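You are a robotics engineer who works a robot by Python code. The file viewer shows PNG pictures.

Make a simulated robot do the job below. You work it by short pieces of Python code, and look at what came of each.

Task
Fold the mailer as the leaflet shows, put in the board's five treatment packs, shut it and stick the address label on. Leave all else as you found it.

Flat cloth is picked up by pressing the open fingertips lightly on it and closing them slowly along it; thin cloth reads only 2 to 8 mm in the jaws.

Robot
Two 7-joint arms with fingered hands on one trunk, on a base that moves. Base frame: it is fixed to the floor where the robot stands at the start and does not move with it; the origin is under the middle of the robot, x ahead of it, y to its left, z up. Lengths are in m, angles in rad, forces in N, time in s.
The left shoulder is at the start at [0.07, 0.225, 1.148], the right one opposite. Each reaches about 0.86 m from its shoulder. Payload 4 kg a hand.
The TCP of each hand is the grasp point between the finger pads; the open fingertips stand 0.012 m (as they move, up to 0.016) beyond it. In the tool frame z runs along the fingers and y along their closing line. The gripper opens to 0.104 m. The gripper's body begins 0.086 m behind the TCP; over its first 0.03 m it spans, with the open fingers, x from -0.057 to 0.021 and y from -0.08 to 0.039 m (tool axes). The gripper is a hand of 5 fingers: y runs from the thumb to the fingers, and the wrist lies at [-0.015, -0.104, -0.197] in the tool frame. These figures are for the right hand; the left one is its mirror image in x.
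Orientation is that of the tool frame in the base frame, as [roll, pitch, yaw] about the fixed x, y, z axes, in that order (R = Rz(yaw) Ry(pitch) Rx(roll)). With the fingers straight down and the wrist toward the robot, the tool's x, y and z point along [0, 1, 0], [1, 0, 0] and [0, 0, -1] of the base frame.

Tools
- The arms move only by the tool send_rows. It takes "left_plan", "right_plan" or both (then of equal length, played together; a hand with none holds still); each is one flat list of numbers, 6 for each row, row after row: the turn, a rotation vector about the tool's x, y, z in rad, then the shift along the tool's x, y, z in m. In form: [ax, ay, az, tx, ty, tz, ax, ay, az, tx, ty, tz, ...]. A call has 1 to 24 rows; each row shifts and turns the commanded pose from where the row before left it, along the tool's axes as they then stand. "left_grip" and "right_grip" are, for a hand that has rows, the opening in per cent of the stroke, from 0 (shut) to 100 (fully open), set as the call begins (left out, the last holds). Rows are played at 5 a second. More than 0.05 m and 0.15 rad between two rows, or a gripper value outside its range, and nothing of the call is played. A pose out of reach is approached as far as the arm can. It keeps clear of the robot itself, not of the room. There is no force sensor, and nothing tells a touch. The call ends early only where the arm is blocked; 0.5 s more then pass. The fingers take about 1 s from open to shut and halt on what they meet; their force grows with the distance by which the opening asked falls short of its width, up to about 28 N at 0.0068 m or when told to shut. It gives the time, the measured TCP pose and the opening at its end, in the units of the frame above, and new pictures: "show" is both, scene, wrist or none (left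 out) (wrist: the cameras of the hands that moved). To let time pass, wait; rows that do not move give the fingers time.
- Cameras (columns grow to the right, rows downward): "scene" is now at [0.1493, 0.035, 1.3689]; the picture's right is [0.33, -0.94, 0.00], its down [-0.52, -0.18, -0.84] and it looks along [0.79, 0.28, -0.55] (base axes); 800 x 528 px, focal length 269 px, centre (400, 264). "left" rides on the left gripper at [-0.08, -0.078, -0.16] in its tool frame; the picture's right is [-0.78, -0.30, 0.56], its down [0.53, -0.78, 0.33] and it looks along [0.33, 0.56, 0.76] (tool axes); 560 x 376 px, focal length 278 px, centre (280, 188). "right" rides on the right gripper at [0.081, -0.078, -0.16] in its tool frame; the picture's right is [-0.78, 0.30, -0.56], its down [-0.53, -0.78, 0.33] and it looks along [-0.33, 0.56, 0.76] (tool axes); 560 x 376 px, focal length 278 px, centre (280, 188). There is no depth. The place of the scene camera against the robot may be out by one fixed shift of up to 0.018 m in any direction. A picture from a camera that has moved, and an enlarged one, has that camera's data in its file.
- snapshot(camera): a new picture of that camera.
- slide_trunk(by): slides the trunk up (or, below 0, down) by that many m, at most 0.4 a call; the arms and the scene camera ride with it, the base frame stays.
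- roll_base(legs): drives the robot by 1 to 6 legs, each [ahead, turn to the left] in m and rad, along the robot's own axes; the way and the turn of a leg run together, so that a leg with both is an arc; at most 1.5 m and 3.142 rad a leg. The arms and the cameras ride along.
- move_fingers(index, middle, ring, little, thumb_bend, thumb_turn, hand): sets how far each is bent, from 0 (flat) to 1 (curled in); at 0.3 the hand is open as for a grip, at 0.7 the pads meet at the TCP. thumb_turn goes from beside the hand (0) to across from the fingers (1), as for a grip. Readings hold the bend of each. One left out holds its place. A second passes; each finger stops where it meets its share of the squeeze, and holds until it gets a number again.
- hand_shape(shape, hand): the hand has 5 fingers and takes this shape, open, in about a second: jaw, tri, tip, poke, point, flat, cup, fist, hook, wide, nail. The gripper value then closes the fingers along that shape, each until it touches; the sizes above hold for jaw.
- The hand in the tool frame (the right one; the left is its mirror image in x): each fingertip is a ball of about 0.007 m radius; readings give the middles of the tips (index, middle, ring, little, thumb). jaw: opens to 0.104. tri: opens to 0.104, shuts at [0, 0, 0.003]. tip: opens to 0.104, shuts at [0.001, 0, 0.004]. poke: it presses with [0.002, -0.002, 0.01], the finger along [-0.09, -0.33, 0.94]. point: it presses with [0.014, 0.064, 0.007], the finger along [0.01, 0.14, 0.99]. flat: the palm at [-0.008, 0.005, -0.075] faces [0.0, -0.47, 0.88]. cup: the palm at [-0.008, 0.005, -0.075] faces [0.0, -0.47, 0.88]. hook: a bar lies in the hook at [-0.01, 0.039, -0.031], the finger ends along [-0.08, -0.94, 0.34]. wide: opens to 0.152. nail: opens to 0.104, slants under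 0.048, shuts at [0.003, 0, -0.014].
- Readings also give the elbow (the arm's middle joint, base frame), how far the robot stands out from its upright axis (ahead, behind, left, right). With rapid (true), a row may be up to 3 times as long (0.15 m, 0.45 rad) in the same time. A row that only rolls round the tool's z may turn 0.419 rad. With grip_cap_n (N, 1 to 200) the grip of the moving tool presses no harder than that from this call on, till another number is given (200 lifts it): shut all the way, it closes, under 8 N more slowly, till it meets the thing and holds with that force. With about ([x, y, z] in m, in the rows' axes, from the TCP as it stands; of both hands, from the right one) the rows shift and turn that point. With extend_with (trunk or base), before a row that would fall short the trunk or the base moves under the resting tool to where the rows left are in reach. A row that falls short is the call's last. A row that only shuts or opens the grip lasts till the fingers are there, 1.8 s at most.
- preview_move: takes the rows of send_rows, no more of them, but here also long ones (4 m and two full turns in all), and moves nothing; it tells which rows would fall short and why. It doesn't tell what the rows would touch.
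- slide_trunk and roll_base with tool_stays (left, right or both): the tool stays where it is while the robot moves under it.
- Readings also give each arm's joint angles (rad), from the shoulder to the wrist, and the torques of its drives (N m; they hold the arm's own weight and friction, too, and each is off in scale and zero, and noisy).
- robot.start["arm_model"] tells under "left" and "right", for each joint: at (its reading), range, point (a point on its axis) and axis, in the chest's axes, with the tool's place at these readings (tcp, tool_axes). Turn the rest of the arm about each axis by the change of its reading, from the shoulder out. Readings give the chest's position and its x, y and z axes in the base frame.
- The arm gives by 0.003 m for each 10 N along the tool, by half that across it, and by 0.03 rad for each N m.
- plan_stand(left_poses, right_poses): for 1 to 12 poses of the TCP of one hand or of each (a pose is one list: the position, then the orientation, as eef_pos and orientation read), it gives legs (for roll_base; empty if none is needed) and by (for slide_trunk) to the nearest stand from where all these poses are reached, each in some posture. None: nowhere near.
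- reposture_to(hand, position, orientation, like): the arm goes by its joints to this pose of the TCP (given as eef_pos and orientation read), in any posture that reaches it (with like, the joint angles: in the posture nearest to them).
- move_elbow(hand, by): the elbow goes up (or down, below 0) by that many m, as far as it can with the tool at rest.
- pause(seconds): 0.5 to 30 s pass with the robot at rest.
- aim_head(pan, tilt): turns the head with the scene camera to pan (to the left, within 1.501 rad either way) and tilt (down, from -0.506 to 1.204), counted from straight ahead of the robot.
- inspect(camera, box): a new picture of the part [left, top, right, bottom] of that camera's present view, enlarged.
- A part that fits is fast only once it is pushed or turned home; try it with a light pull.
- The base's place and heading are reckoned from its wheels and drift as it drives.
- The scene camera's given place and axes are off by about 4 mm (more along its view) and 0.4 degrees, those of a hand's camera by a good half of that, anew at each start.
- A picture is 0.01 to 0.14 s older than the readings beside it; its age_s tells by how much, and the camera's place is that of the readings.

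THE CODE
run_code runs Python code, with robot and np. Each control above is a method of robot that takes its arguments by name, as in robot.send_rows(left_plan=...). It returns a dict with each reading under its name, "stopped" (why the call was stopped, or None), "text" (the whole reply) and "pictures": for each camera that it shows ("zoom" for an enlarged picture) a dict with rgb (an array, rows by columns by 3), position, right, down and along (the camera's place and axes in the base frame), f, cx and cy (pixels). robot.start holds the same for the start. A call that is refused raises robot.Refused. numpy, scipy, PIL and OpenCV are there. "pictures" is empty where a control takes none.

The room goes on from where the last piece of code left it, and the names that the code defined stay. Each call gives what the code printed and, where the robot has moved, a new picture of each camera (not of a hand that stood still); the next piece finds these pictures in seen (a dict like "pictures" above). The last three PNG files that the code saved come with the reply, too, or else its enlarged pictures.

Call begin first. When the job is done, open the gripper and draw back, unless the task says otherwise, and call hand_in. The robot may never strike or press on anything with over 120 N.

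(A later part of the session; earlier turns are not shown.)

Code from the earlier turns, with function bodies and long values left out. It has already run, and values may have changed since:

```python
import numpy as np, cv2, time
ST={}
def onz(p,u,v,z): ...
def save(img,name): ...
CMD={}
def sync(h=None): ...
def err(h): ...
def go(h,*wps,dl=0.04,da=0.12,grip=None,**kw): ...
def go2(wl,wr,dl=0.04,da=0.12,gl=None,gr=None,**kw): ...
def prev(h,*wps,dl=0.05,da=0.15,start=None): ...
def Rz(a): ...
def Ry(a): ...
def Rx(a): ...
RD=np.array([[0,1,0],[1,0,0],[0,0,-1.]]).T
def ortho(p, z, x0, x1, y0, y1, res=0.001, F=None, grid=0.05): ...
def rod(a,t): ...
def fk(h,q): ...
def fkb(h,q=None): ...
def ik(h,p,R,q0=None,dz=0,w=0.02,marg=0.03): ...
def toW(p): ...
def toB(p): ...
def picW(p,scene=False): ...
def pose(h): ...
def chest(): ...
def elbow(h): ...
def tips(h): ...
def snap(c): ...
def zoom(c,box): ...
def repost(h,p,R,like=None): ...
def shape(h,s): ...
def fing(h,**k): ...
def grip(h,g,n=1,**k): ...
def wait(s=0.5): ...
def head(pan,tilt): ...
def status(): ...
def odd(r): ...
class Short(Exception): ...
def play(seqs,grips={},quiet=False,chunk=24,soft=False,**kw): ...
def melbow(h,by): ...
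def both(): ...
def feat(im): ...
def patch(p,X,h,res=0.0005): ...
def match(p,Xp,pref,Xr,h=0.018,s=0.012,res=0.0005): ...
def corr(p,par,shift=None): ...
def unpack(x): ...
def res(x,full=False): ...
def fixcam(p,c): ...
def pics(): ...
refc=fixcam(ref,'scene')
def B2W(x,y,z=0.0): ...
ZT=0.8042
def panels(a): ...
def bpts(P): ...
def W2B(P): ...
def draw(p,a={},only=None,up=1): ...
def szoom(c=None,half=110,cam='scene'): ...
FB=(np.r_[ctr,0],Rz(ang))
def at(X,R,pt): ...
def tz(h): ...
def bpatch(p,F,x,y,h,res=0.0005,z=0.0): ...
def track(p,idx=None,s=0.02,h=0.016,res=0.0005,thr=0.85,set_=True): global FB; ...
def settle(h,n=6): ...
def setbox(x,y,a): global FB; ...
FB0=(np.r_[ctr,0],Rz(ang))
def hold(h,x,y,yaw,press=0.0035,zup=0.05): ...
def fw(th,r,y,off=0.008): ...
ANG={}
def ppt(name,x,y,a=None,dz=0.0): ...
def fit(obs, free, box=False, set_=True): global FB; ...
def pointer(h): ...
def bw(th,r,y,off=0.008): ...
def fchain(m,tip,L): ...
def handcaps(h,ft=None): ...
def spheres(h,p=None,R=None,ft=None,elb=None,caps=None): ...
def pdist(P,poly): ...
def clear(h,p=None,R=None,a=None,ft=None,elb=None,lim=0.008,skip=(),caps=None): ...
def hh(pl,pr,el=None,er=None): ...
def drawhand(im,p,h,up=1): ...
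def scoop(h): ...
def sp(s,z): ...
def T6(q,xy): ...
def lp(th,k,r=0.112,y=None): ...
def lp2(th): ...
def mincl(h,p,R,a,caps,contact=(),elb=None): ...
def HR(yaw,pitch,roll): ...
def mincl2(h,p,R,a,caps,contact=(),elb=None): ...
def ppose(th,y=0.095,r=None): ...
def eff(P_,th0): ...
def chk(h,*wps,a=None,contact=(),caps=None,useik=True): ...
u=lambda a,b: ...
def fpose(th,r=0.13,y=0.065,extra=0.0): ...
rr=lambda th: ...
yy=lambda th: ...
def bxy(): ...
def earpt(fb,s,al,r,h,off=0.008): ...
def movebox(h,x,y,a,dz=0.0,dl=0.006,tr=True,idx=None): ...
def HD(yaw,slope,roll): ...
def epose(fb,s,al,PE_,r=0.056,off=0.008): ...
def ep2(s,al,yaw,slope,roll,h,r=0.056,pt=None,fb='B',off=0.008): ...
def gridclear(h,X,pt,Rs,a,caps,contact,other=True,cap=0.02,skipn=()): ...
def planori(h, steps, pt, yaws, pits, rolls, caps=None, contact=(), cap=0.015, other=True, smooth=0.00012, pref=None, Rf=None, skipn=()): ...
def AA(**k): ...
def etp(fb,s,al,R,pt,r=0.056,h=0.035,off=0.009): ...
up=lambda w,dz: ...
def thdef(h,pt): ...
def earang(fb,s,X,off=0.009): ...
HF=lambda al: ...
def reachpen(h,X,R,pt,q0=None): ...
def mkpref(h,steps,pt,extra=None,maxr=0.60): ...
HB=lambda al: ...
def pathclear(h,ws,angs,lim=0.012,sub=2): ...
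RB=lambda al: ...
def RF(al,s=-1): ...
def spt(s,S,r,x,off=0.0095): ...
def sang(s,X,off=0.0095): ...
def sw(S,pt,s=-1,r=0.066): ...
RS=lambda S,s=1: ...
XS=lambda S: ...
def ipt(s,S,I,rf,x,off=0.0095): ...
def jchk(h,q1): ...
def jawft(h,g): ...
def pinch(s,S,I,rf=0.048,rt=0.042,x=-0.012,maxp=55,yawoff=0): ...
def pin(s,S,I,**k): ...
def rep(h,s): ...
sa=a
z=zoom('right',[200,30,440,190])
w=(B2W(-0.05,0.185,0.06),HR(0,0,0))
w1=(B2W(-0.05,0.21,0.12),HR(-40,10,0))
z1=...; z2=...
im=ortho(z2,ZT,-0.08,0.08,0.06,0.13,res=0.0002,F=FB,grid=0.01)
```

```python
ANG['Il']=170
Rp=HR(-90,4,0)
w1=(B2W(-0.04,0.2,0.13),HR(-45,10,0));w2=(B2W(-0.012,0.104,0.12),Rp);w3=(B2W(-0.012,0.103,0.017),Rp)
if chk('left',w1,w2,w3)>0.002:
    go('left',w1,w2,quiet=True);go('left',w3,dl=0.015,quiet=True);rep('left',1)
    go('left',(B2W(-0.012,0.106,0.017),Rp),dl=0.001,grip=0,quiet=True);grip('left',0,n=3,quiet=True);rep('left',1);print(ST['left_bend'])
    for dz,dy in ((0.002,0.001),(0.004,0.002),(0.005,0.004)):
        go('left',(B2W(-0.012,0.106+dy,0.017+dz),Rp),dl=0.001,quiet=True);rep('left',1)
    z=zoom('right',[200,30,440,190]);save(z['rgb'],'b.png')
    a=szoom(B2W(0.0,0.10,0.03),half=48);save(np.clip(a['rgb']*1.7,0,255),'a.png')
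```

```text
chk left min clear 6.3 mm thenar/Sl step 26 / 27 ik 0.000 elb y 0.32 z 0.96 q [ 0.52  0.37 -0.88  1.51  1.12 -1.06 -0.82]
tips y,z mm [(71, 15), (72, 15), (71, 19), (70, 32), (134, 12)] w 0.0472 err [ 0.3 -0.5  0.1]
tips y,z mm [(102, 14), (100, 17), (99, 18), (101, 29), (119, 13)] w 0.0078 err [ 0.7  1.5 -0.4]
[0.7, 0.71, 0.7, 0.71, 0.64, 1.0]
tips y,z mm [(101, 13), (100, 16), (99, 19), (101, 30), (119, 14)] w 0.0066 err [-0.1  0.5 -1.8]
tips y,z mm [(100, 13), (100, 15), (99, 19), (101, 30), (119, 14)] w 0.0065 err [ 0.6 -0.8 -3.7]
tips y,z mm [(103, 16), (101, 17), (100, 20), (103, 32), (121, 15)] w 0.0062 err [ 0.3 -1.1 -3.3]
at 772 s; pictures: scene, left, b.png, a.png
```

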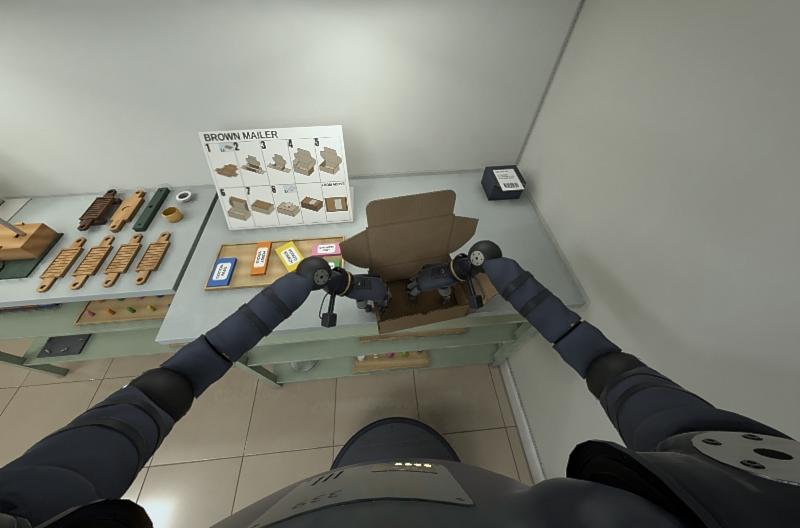

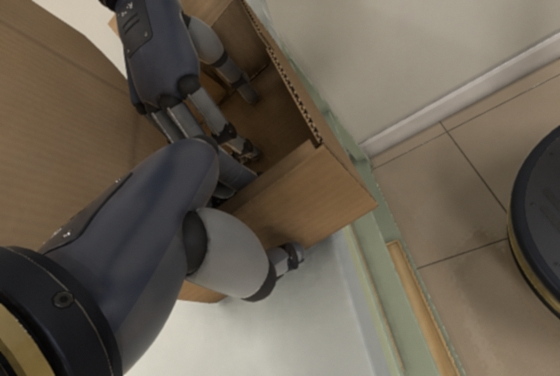

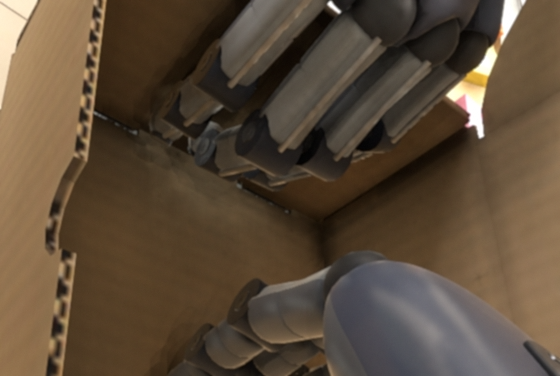

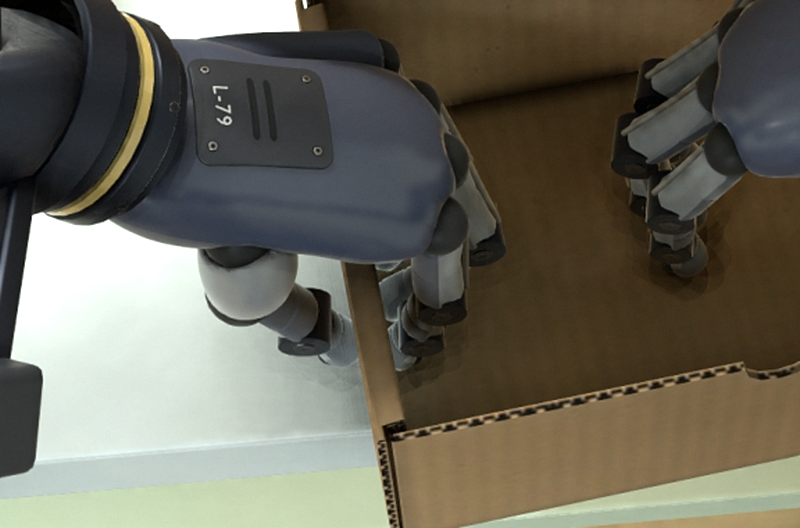

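```python
go('left',(B2W(-0.012,0.109,0.0165),Rp),dl=0.002,quiet=True)
grip('left',42,n=3,quiet=True);settle('left')
ANG['Il']=180
p,R=CMD['left'];go('left',(p+[0,0,0.10],R),dl=0.02,quiet=True)
w=(B2W(-0.02,0.22,0.17),HR(-85,25,0));go('left',w,quiet=True)
sa=szoom(B2W(0.0,0.10,0.03),half=48);save(np.clip(sa['rgb']*1.7,0,255),'a.png')
z=zoom('right',[200,30,440,190]);save(cv2.resize(np.clip(z['rgb']*1.3,0,255).astype(np.uint8),None,fx=2,fy=2,interpolation=cv2.INTER_CUBIC),'b.png')
a=szoom(B2W(0.0,0.0,0.06),half=130);save(draw(a,ANG,up=1.5),'c.png')
```

```text
at 778 s; pictures: scene, left, a.png, b.png, c.png
```

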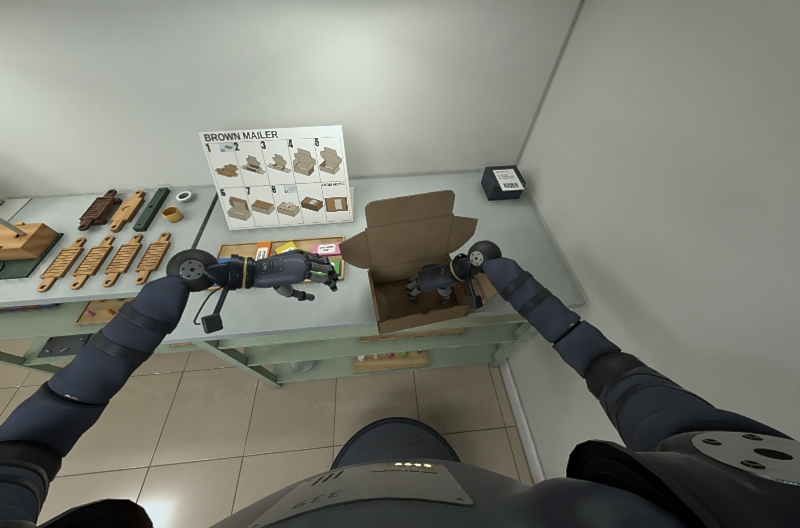

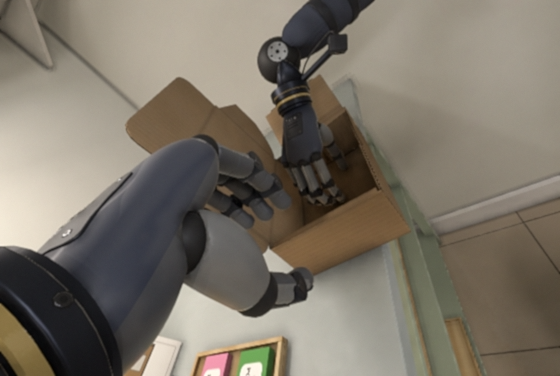

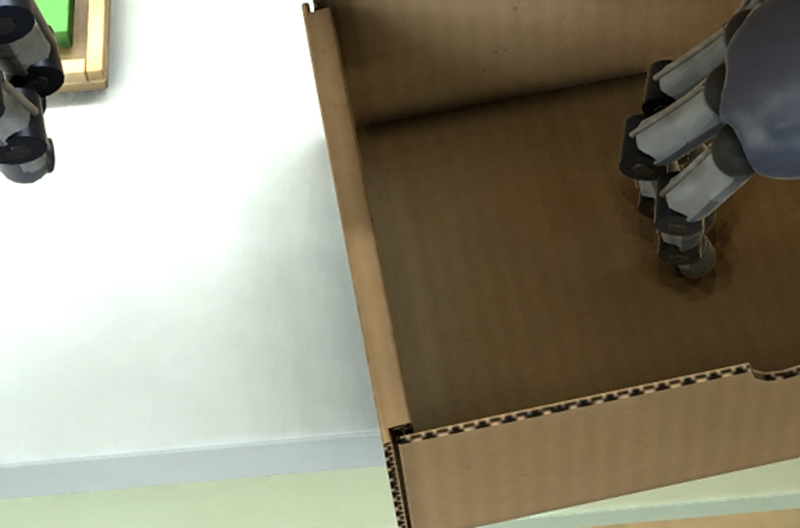

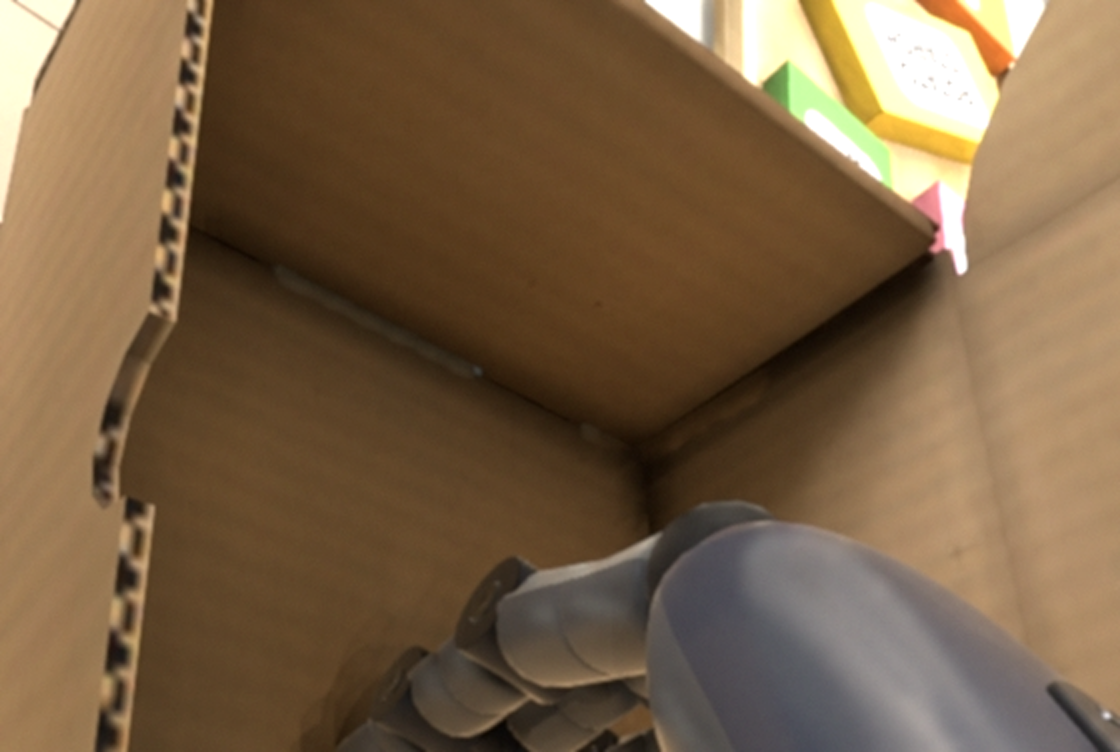

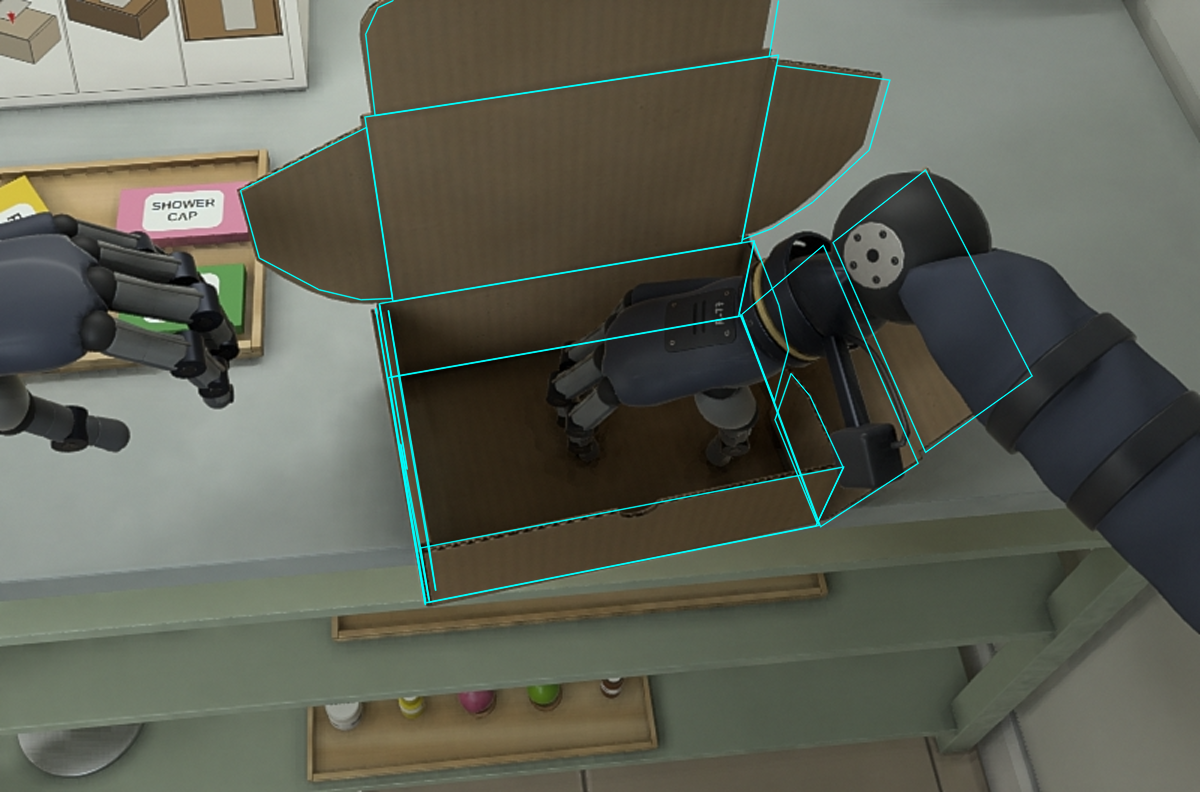

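```python
shape('left','tri');grip('left',42,n=2,quiet=True);settle('left');print(ST['left_fingertips'])
Rp=HR(-90,0,0)
w2=(B2W(-0.005,0.109,0.12),Rp);w3=(B2W(-0.005,0.109,0.045),Rp)
if chk('left',w2,w3)>0.004:
    go('left',w2,quiet=True);go('left',w3,dl=0.015,quiet=True)
    grip('left',0,n=4,quiet=True,grip_cap_n=16);rep('left',1)
    p,R=CMD['right']
    w1=(p+[0,0,0.014],R);w2=(p+FB[1]@np.array([-0.005,0.01,0.125]),R);w3=(B2W(-0.10,-0.08,0.2),HR(60,20,0))
    chk('right',w1,w2,w3,contact=(('','base'),))
    go('right',w1,dl=0.006,quiet=True);go('right',w2,dl=0.03);go('right',w3,dl=0.03)
    a=szoom(B2W(0.0,0.0,0.06),half=130);save(draw(a,ANG,up=1.5),'a.png')
```

```text
[[-0.0093, 0.0291, 0.0037], [0.0086, 0.0297, 0.0041], [0.0249, -0.007, -0.0543], [0.0368, -0.0083, -0.061], [0.0004, -0.0306, 0.003]]
chk left min clear -2.9 mm rng2/Il step 17 / 18 ik 0.000 elb y 0.36 z 1.04 q [ 0.62  0.4  -0.96  1.56  1.11 -1.12 -0.69]
at 782 s; pictures: scene
```

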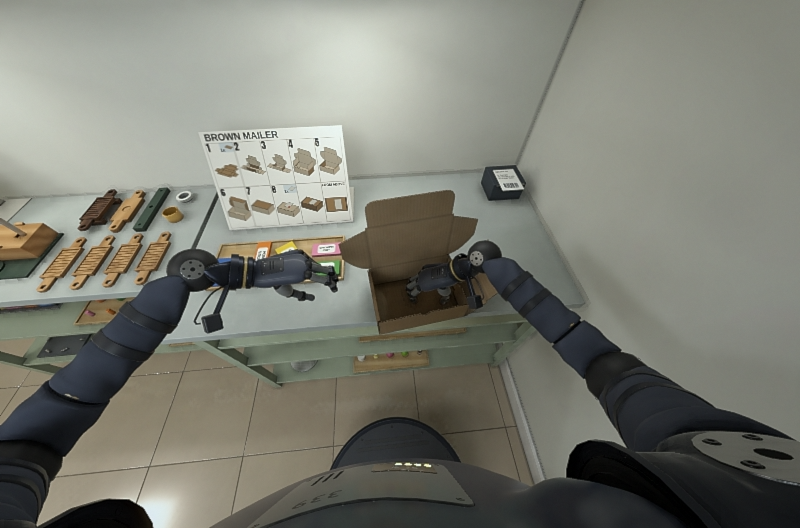

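```python
w2=(B2W(-0.005,0.109,0.12),Rp);w3=(B2W(-0.005,0.109,0.062),Rp)
if chk('left',w2,w3)>0.004:
    go('left',w2,quiet=True);go('left',w3,dl=0.015,quiet=True)
    grip('left',0,n=4,quiet=True,grip_cap_n=16);rep('left',1)
    p,R=CMD['right']
    w1=(p+[0,0,0.014],R);w2=(p+FB[1]@np.array([-0.005,0.01,0.125]),R);w3=(B2W(-0.10,-0.08,0.2),HR(60,20,0))
    chk('right',w1,w2,w3,contact=(('','base'),))
    go('right',w1,dl=0.006,quiet=True);go('right',w2,dl=0.03)
    a=szoom(B2W(0.0,0.0,0.06),half=130);save(draw(a,ANG,up=1.5),'a.png')
```

```text
chk left min clear 14.0 mm rng2/Il step 15 / 16 ik 0.000 elb y 0.37 z 1.04 q [ 0.64  0.41 -0.95  1.6   1.12 -1.15 -0.66]
tips y,z mm [(102, 58), (102, 59), (115, 125), (114, 131), (120, 60)] w 0.003 err [-0.7 -1.6  0.5]
chk right min clear -3.2 mm idx3/base step 0 / 23 ik 0.000 elb y -0.45 z 1.03 q [-0.08  0.86 -0.01  2.2   1.54 -1.09 -0.72]
right at [ 0.4637 -0.1041  0.9284] err mm [-0.8  1.1 -1.7] rot [-0.    -0.009  0.002] w 0.0659 elb [ 0.2  -0.38  1.05]
at 789 s; pictures: scene, right, left, a.png
```

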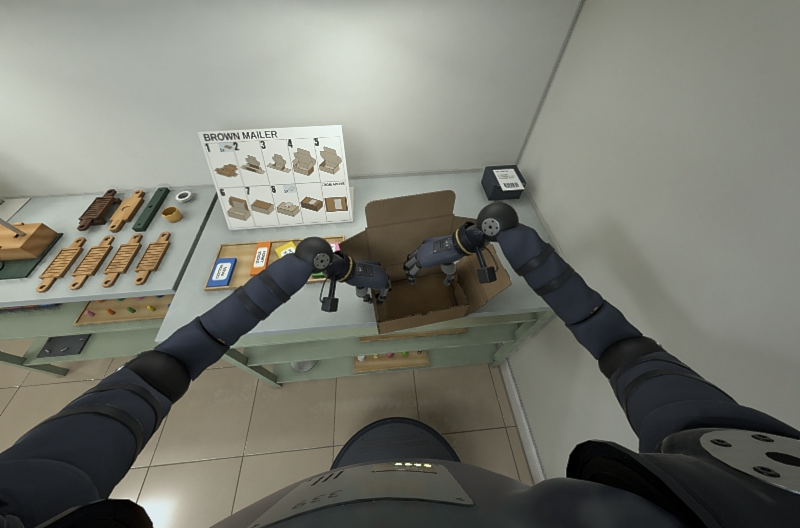

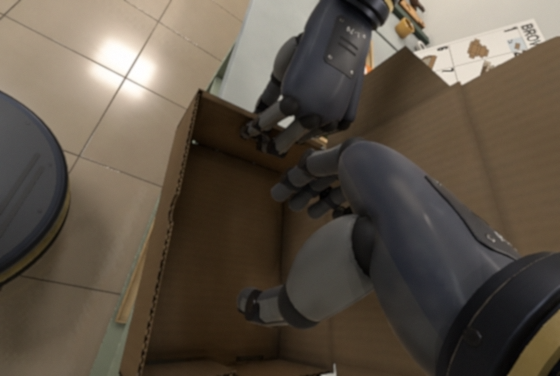

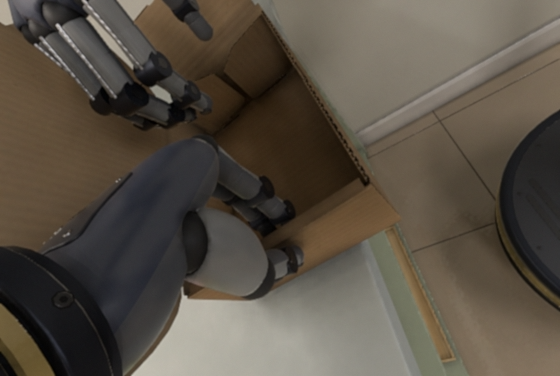

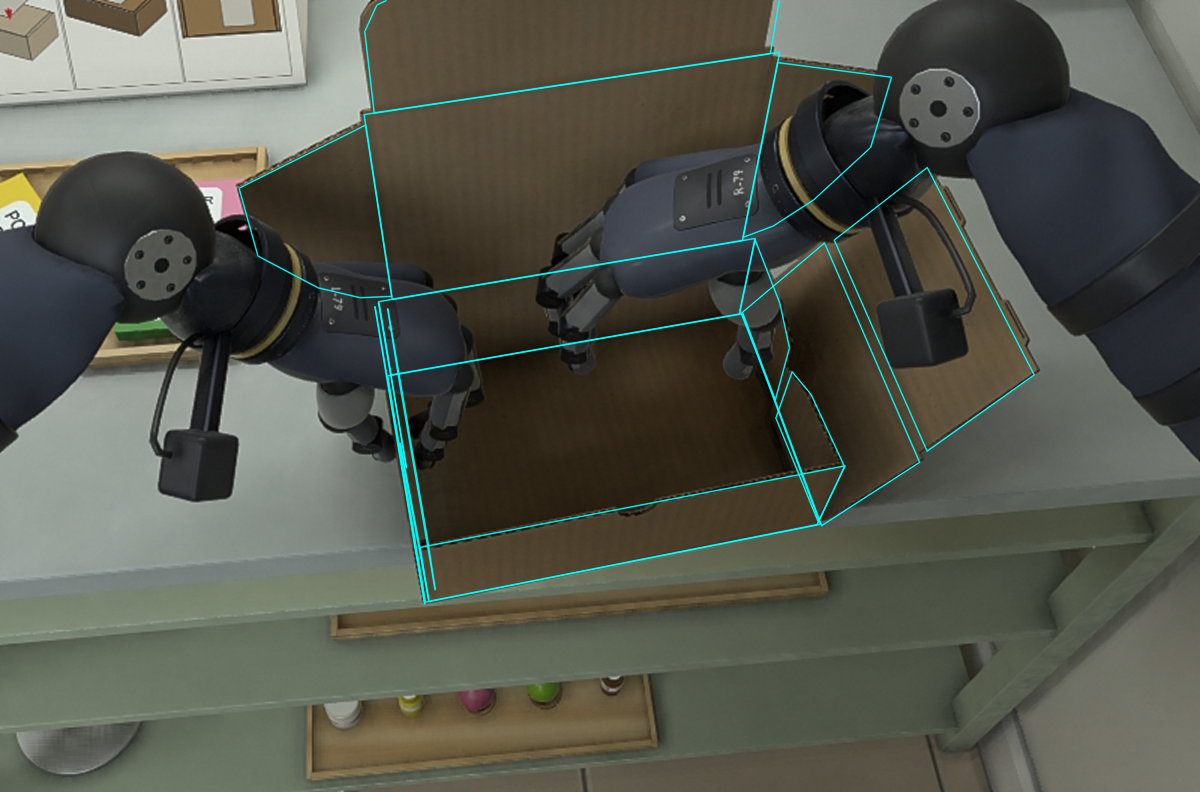

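```python
w=(np.array([0.42,-0.2,1.0]),Rz(45)@Ry(-35)@RD)
chk('right',w);go('right',w,dl=0.03)
if elbow('right')[1]<-0.42: melbow('right',-0.06)
fing('right',index=1,middle=1,ring=1,little=1,thumb_bend=0.15)
movebox('left',0.503,-0.015,-6.0,dz=0.0,dl=0.008,tr=False)
settle('right')
a=szoom(B2W(0.0,0.0,0.06),half=130);save(draw(a,ANG,up=1.5),'a.png')
```

```text
chk right min clear 40.0 mm lit3/L step 0 / 11 ik 0.000 elb y -0.42 z 1.03 q [-0.32  0.62  0.23  2.18  1.49 -0.85 -0.8 ]
right at [ 0.4175 -0.1994  0.9993] err mm [-2.5  0.6 -0.7] rot [ 0.001 -0.009  0.003] w 0.0659 elb [-0.01 -0.42  1.05]
right elbow [-0.0011 -0.3315  0.9896] [-0.262, 0.389, 0.332, 2.182, 1.398, -1.084, -0.862] {}
left at [0.5106 0.0936 0.8656] err mm [ 1.2 -0.3 -0.6] rot [ 0.001 -0.004  0.004] w 0.0016 elb [0.28 0.37 1.07]
at 798 s; pictures: scene, right, left, a.png
```

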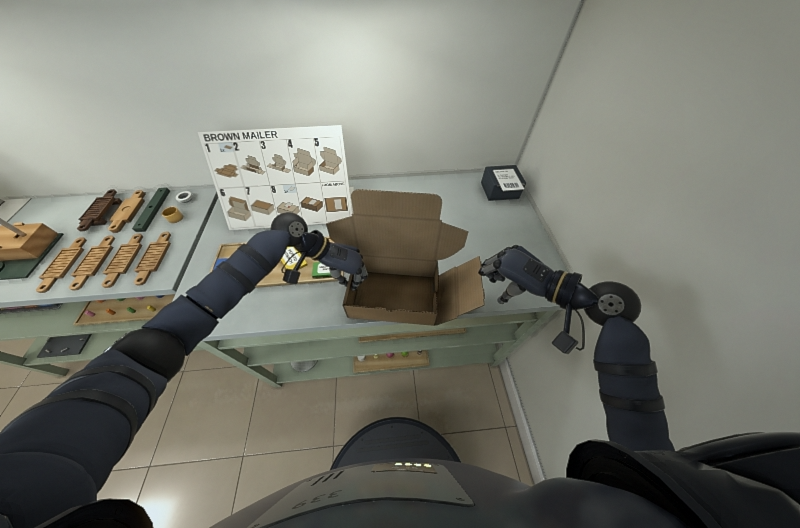

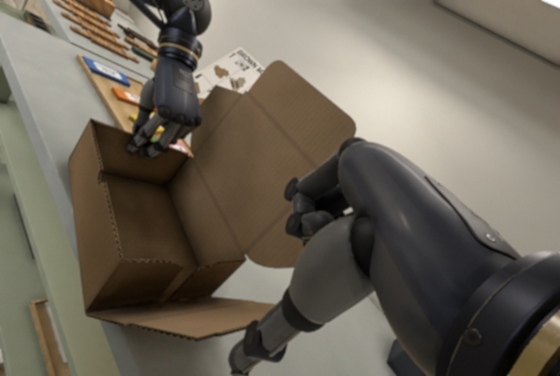

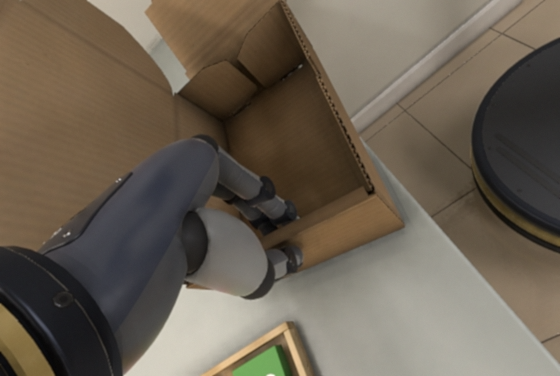

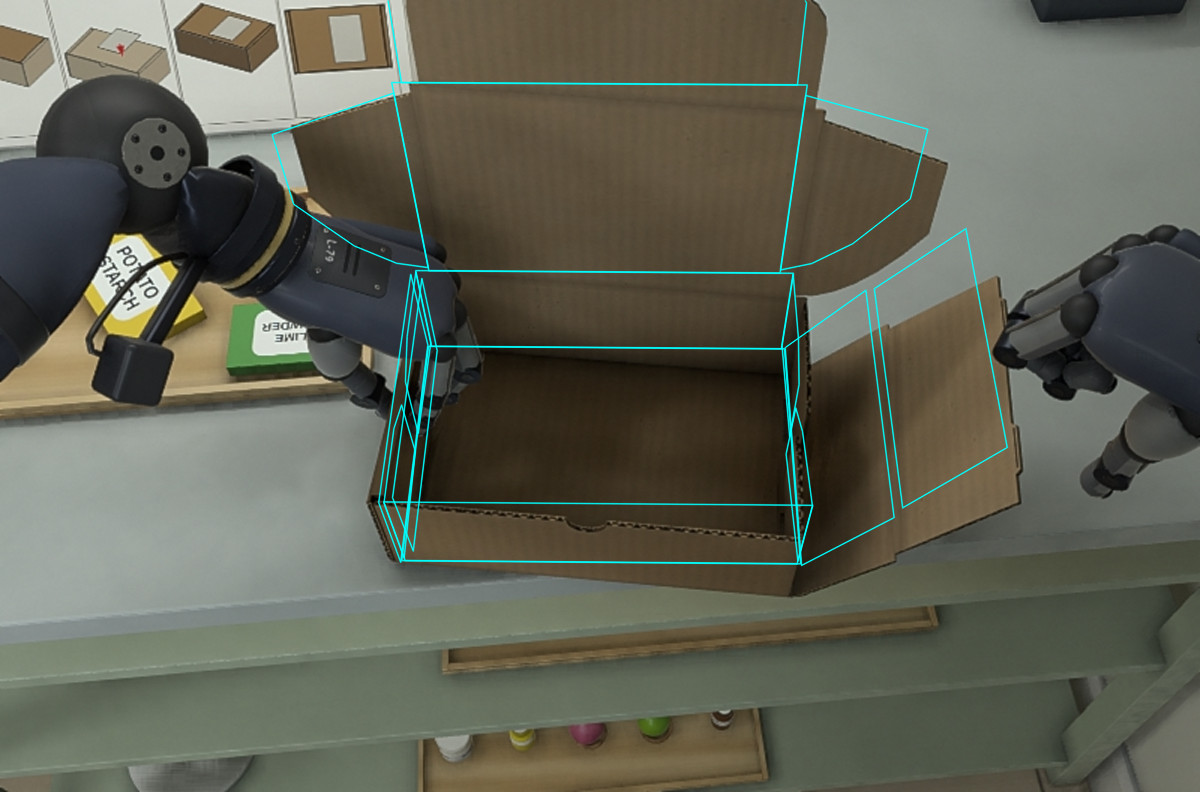

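```python
fit([(a,'F',-151,114,*u(378,499)),(a,'F',-151,-114,*u(803,539)),(a,'base',-75,-116,*u(793,593)),(a,'B',151,-114,*u(805,298)),(a,'Sr',76,-193,*u(887,326)),(a,'Sr',-76,-193,*u(895,559)),(a,'Ir',70,-274,*u(998,278)),(a,'Ir',-70,-274,*u(1020,502)),(a,'L',299,106,*u(410,86)),(a,'Wr',269,-173,*u(947,164))],['Sr','F','B','Wr'],box=True)
grip('left',42,n=3,quiet=True);settle('left')
p,R=CMD['left'];go('left',(p+[0,0,0.07],R),dl=0.02,quiet=True)
shape('left','jaw');grip('left',64,n=2,quiet=True,grip_cap_n=200);settle('left')
Rh=FB[1]@Rz(-68)@RD
w2=(B2W(-0.008,0.034,0.125),Rh);w3=(B2W(-0.008,0.034,0.025),Rh)
chk('left',w2,w3)
a=szoom(B2W(0.0,0.0,0.06),half=130);save(draw(a,ANG,up=1.5),'a.png')
```

```text
{'Sr': 51.6, 'F': 89.8, 'B': 87.1, 'Wr': -0.6} box [ 0.494  -0.0148] -10.87 res mm [2.2 1.2 0.7 1.6 0.8 0.2 1.5 0.6 1.3 0.7]
chk left min clear 13.7 mm idx3/base step 15 / 16 ik 0.000 elb y 0.34 z 1.04 q [ 0.66  0.32 -0.97  1.39  1.09 -1.05 -0.68]
at 805 s; pictures: scene, left, a.png
```

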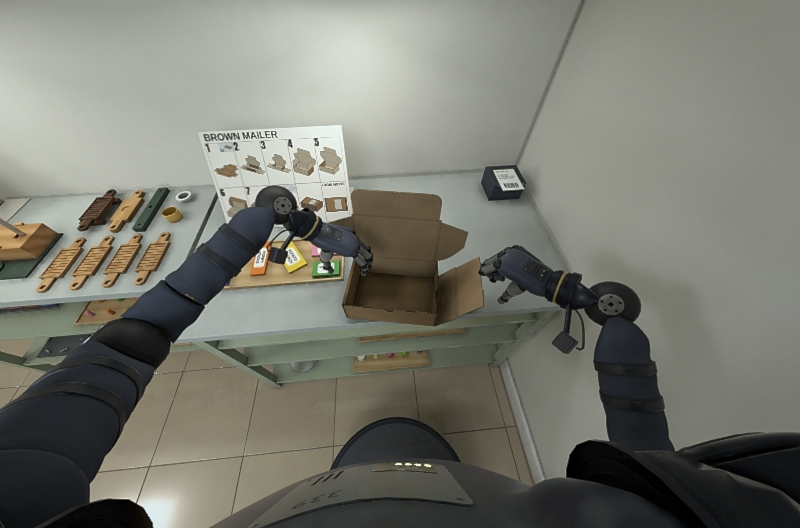

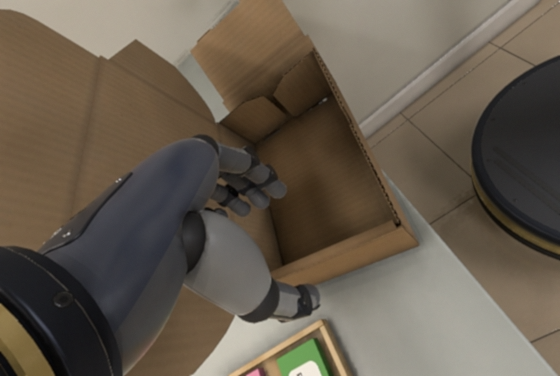

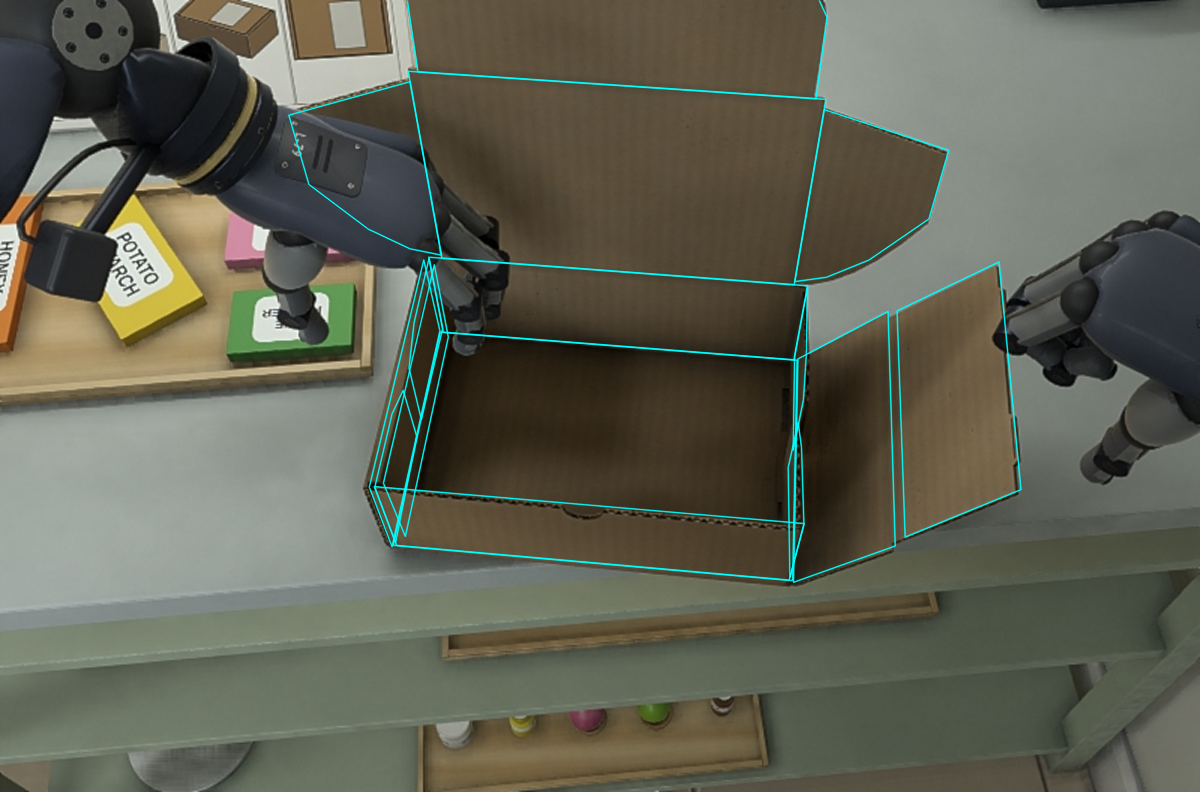

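```python
go('left',w2,quiet=True);hold('left',-0.008,0.034,-68,press=0.0105,zup=0.03)
pt=np.array(ST['right_fingertips'][4]);print(pt,ST['right_bend'])
SI=[(42,0),(52,0),(65,3),(78,8),(88,18),(90,35),(90,55),(90,75),(90,92),(90,104),(90,114)]
PIT=[80,80,80,72,65,58,52,48,44,42,42]
def rw(k,pt): return at(ipt(-1,*SI[k],0.052,-0.02)+FB[1]@np.array([0,-0.002,0]),HR(82,PIT[k],0),pt)
Wp=[rw(k,pt) for k in range(len(SI))]
pathclear('right',Wp,[AA(Sr=max(S,51.6),Ir=I) for S,I in SI],lim=0.014,sub=1)
pre=(Wp[0][0]+FB[1]@np.array([0,-0.025,0.0]),Wp[0][1]);pre0=(pre[0]+FB[1]@np.array([-0.03,0,0.04]),HR(70,65,0))
chk('right',pre0,pre,Wp[0]);print(prev('right',pre0,pre,*Wp)['text'][-300:])
print('wrist',pre[1]@np.array([-0.015,-0.104,-0.197])+pre[0])
```

```text
left at [0.4934 0.0177 0.8136] err mm [ 0.9 -2.4  8.6] rot [-0.004 -0.006 -0.   ] w 0.0662 elb [0.26 0.33 1.04]
tips [-1.7  0.2  2.2 13.8 -0.3]
[-0.0046 -0.0709 -0.0039] [1.0, 1.0, 1.0, 1.0, 0.15, 1.0]
0 0  {} 
1 0  {'th2/Ir': 3} 
2 0  {'th2/Ir': 3} 
3 0  {'th2/Ir': 3} 
4 0  {'th2/Ir': 3} 
5 0  {'th2/Ir': 3} 
6 0  {'th2/Ir': 3} 
7 0  {'th2/Ir': 2} 
8 0  {'th2/Ir': 1} 
9 0  {'th1/Ir': 12, 'th2/Ir': 1} 
10 0  {'th1/Ir': 8, 'th2/Ir': 1} (35, 'palm', 'mid1')
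chk right min clear 25.6 mm th2/Ir step 13 / 14 ik 0.000 elb y -0.32 z 0.97 q [ 0.12  0.23  0.41  1.16  2.17 -1.79 -1.69]
every row is in reach
right fingertips at the last pose, as now bent (base frame): [[0.696, 0.362, 0.953], [0.709, 0.363, 0.953], [0.726, 0.361, 0.955], [0.738, 0.361, 0.958], [0.709, 0.351, 0.87]]
wrist [ 0.3736 -0.4459  0.8887]
at 809 s; pictures: scene, left
```

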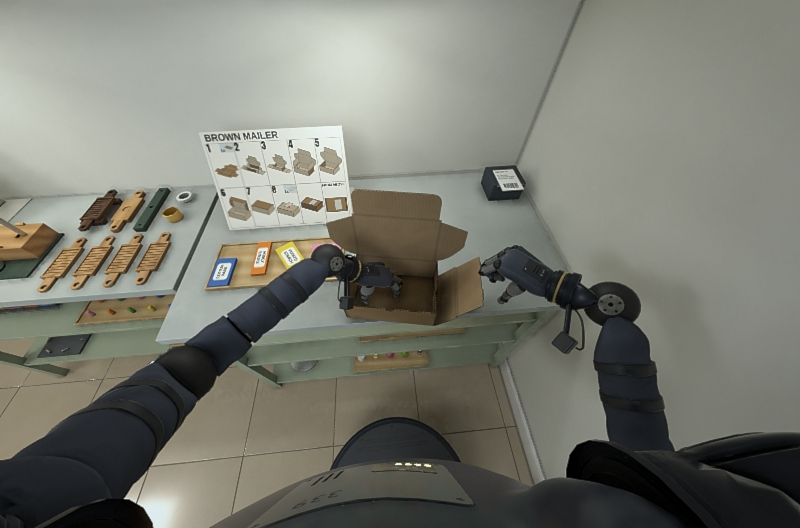

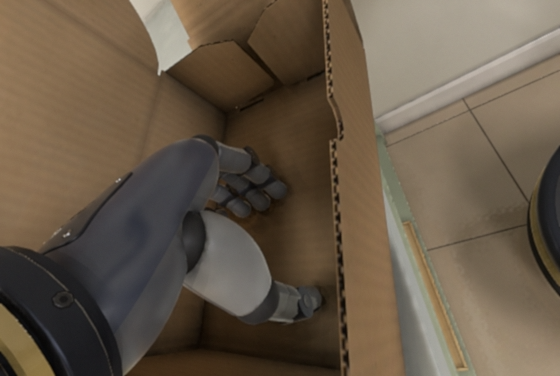

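```python
go('right',pre0,pre,dl=0.025);go('right',Wp[0],dl=0.012,quiet=True)
go('right',*Wp[1:4],dl=0.008,da=0.06,quiet=True);print(thdef('right',pt))
pt=np.array(ST['right_fingertips'][4])
go('right',rw(4,pt),rw(5,pt),dl=0.008,da=0.06);print(thdef('right',pt))
a=szoom(B2W(0.0,-0.08,0.08),half=90);save(draw(a,AA(Sr=90,Ir=35),up=1.5),'a.png')
```

```text
right at [ 0.4264 -0.2402  0.9536] err mm [-1.5  0.2 -3.4] rot [-0.005 -0.011  0.005] w 0.0701 elb [ 0.12 -0.31  0.98]
[-8.6  6.5  2.2]
right at [ 0.4542 -0.0664  0.9874] err mm [-1.4 -0.7 -1.7] rot [-0.004 -0.007 -0.002] w 0.0663 elb [ 0.09 -0.28  0.96]
[ 1.4  2.2 -0.5]
at 819 s; pictures: scene, right, left, a.png
```

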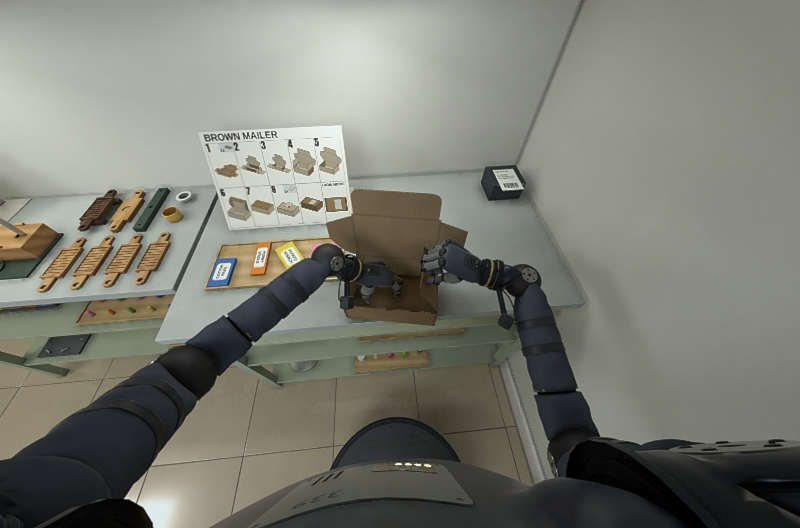

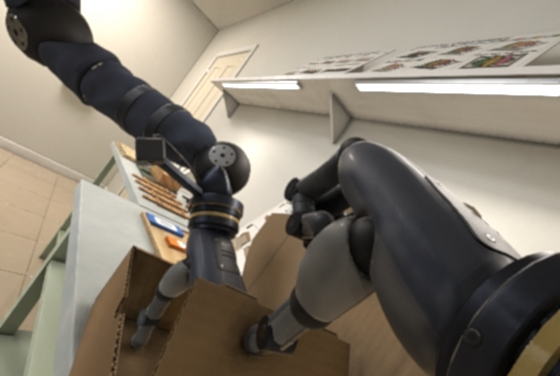

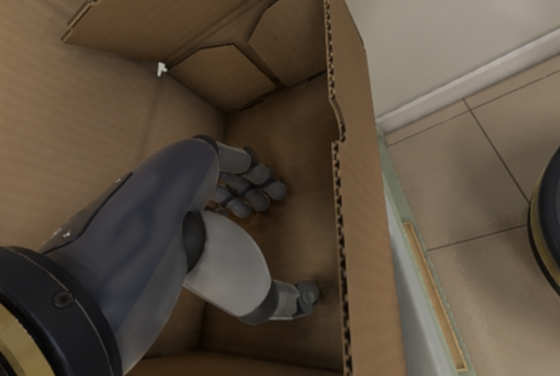

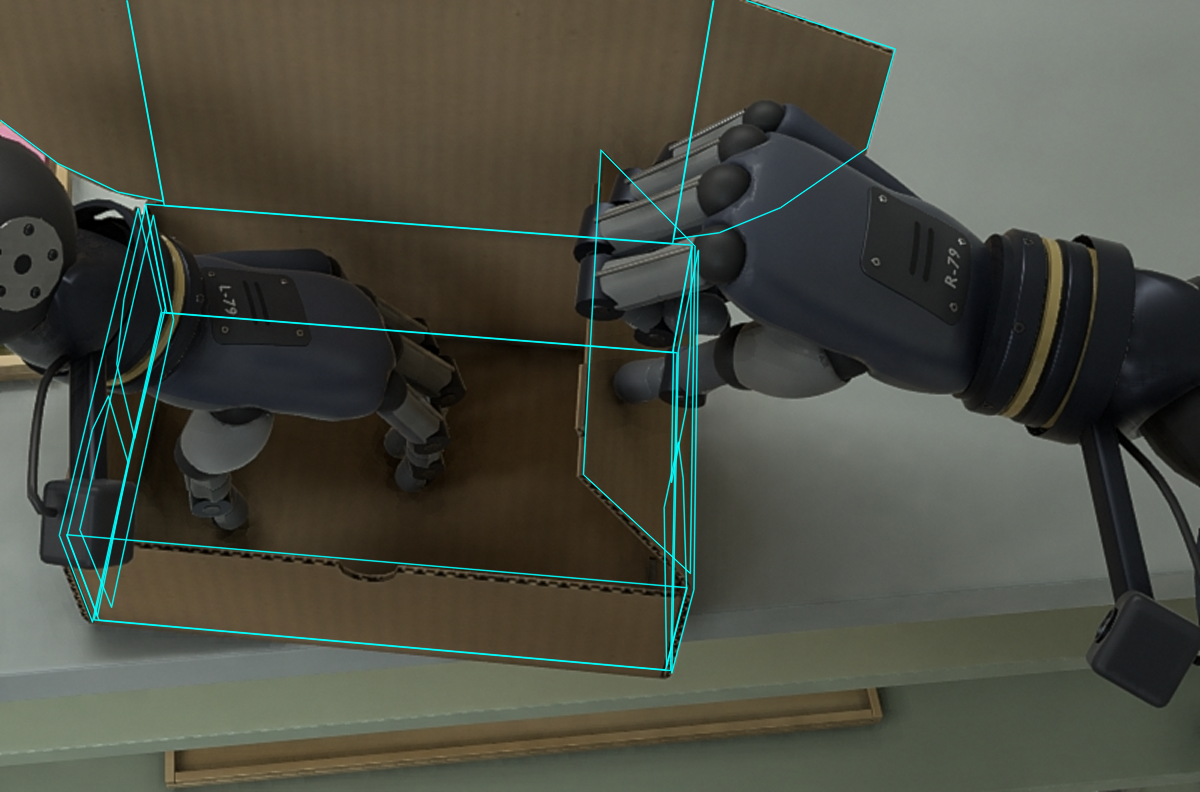

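```python
for k in (6,7,8,9,10):
    pt=np.array(ST['right_fingertips'][4])
    go('right',rw(k,pt),dl=0.007,da=0.06,quiet=True);print(pt,err('right')[0])
a=szoom(B2W(0.0,-0.08,0.08),half=90);save(draw(a,AA(Sr=90,Ir=114),up=1.5),'b.png')
back=[(90,92,44),(90,70,48),(82,62,52),(70,58,58),(60,55,62)]
go('right',*[at(ipt(-1,S,I,0.052,-0.02),HR(82,pc,0),pt) for S,I,pc in back],dl=0.012,quiet=True)
p,R=CMD['right'];go('right',(p+FB[1]@np.array([-0.01,-0.06,0.04]),HR(85,55,0)))
ANG['Sr']=67;ANG['Ir']=69
shape('right','jaw');grip('right',72,n=2,quiet=True);settle('right')
a=szoom(B2W(0.0,-0.08,0.08),half=90);save(draw(a,ANG,up=1.5),'a.png')
```

```text
[-0.0118 -0.0622 -0.0022] [-0.0018  0.0001 -0.0015]
[-0.0103 -0.0637 -0.0021] [ 0.0004 -0.0011 -0.0012]
[-0.0092 -0.0669 -0.0026] [-0.0007  0.0007 -0.0007]
[-0.014  -0.0608 -0.0019] [-0.0018  0.0007 -0.0022]
[-0.0151 -0.0592 -0.002 ] [-0.0007  0.0012 -0.002 ]
right at [ 0.4197 -0.1734  1.0171] err mm [-2.1  1.  -2.8] rot [ 0.001 -0.011 -0.002] w 0.0653 elb [ 0.07 -0.35  0.99]
at 832 s; pictures: scene, right, b.png, a.png
```

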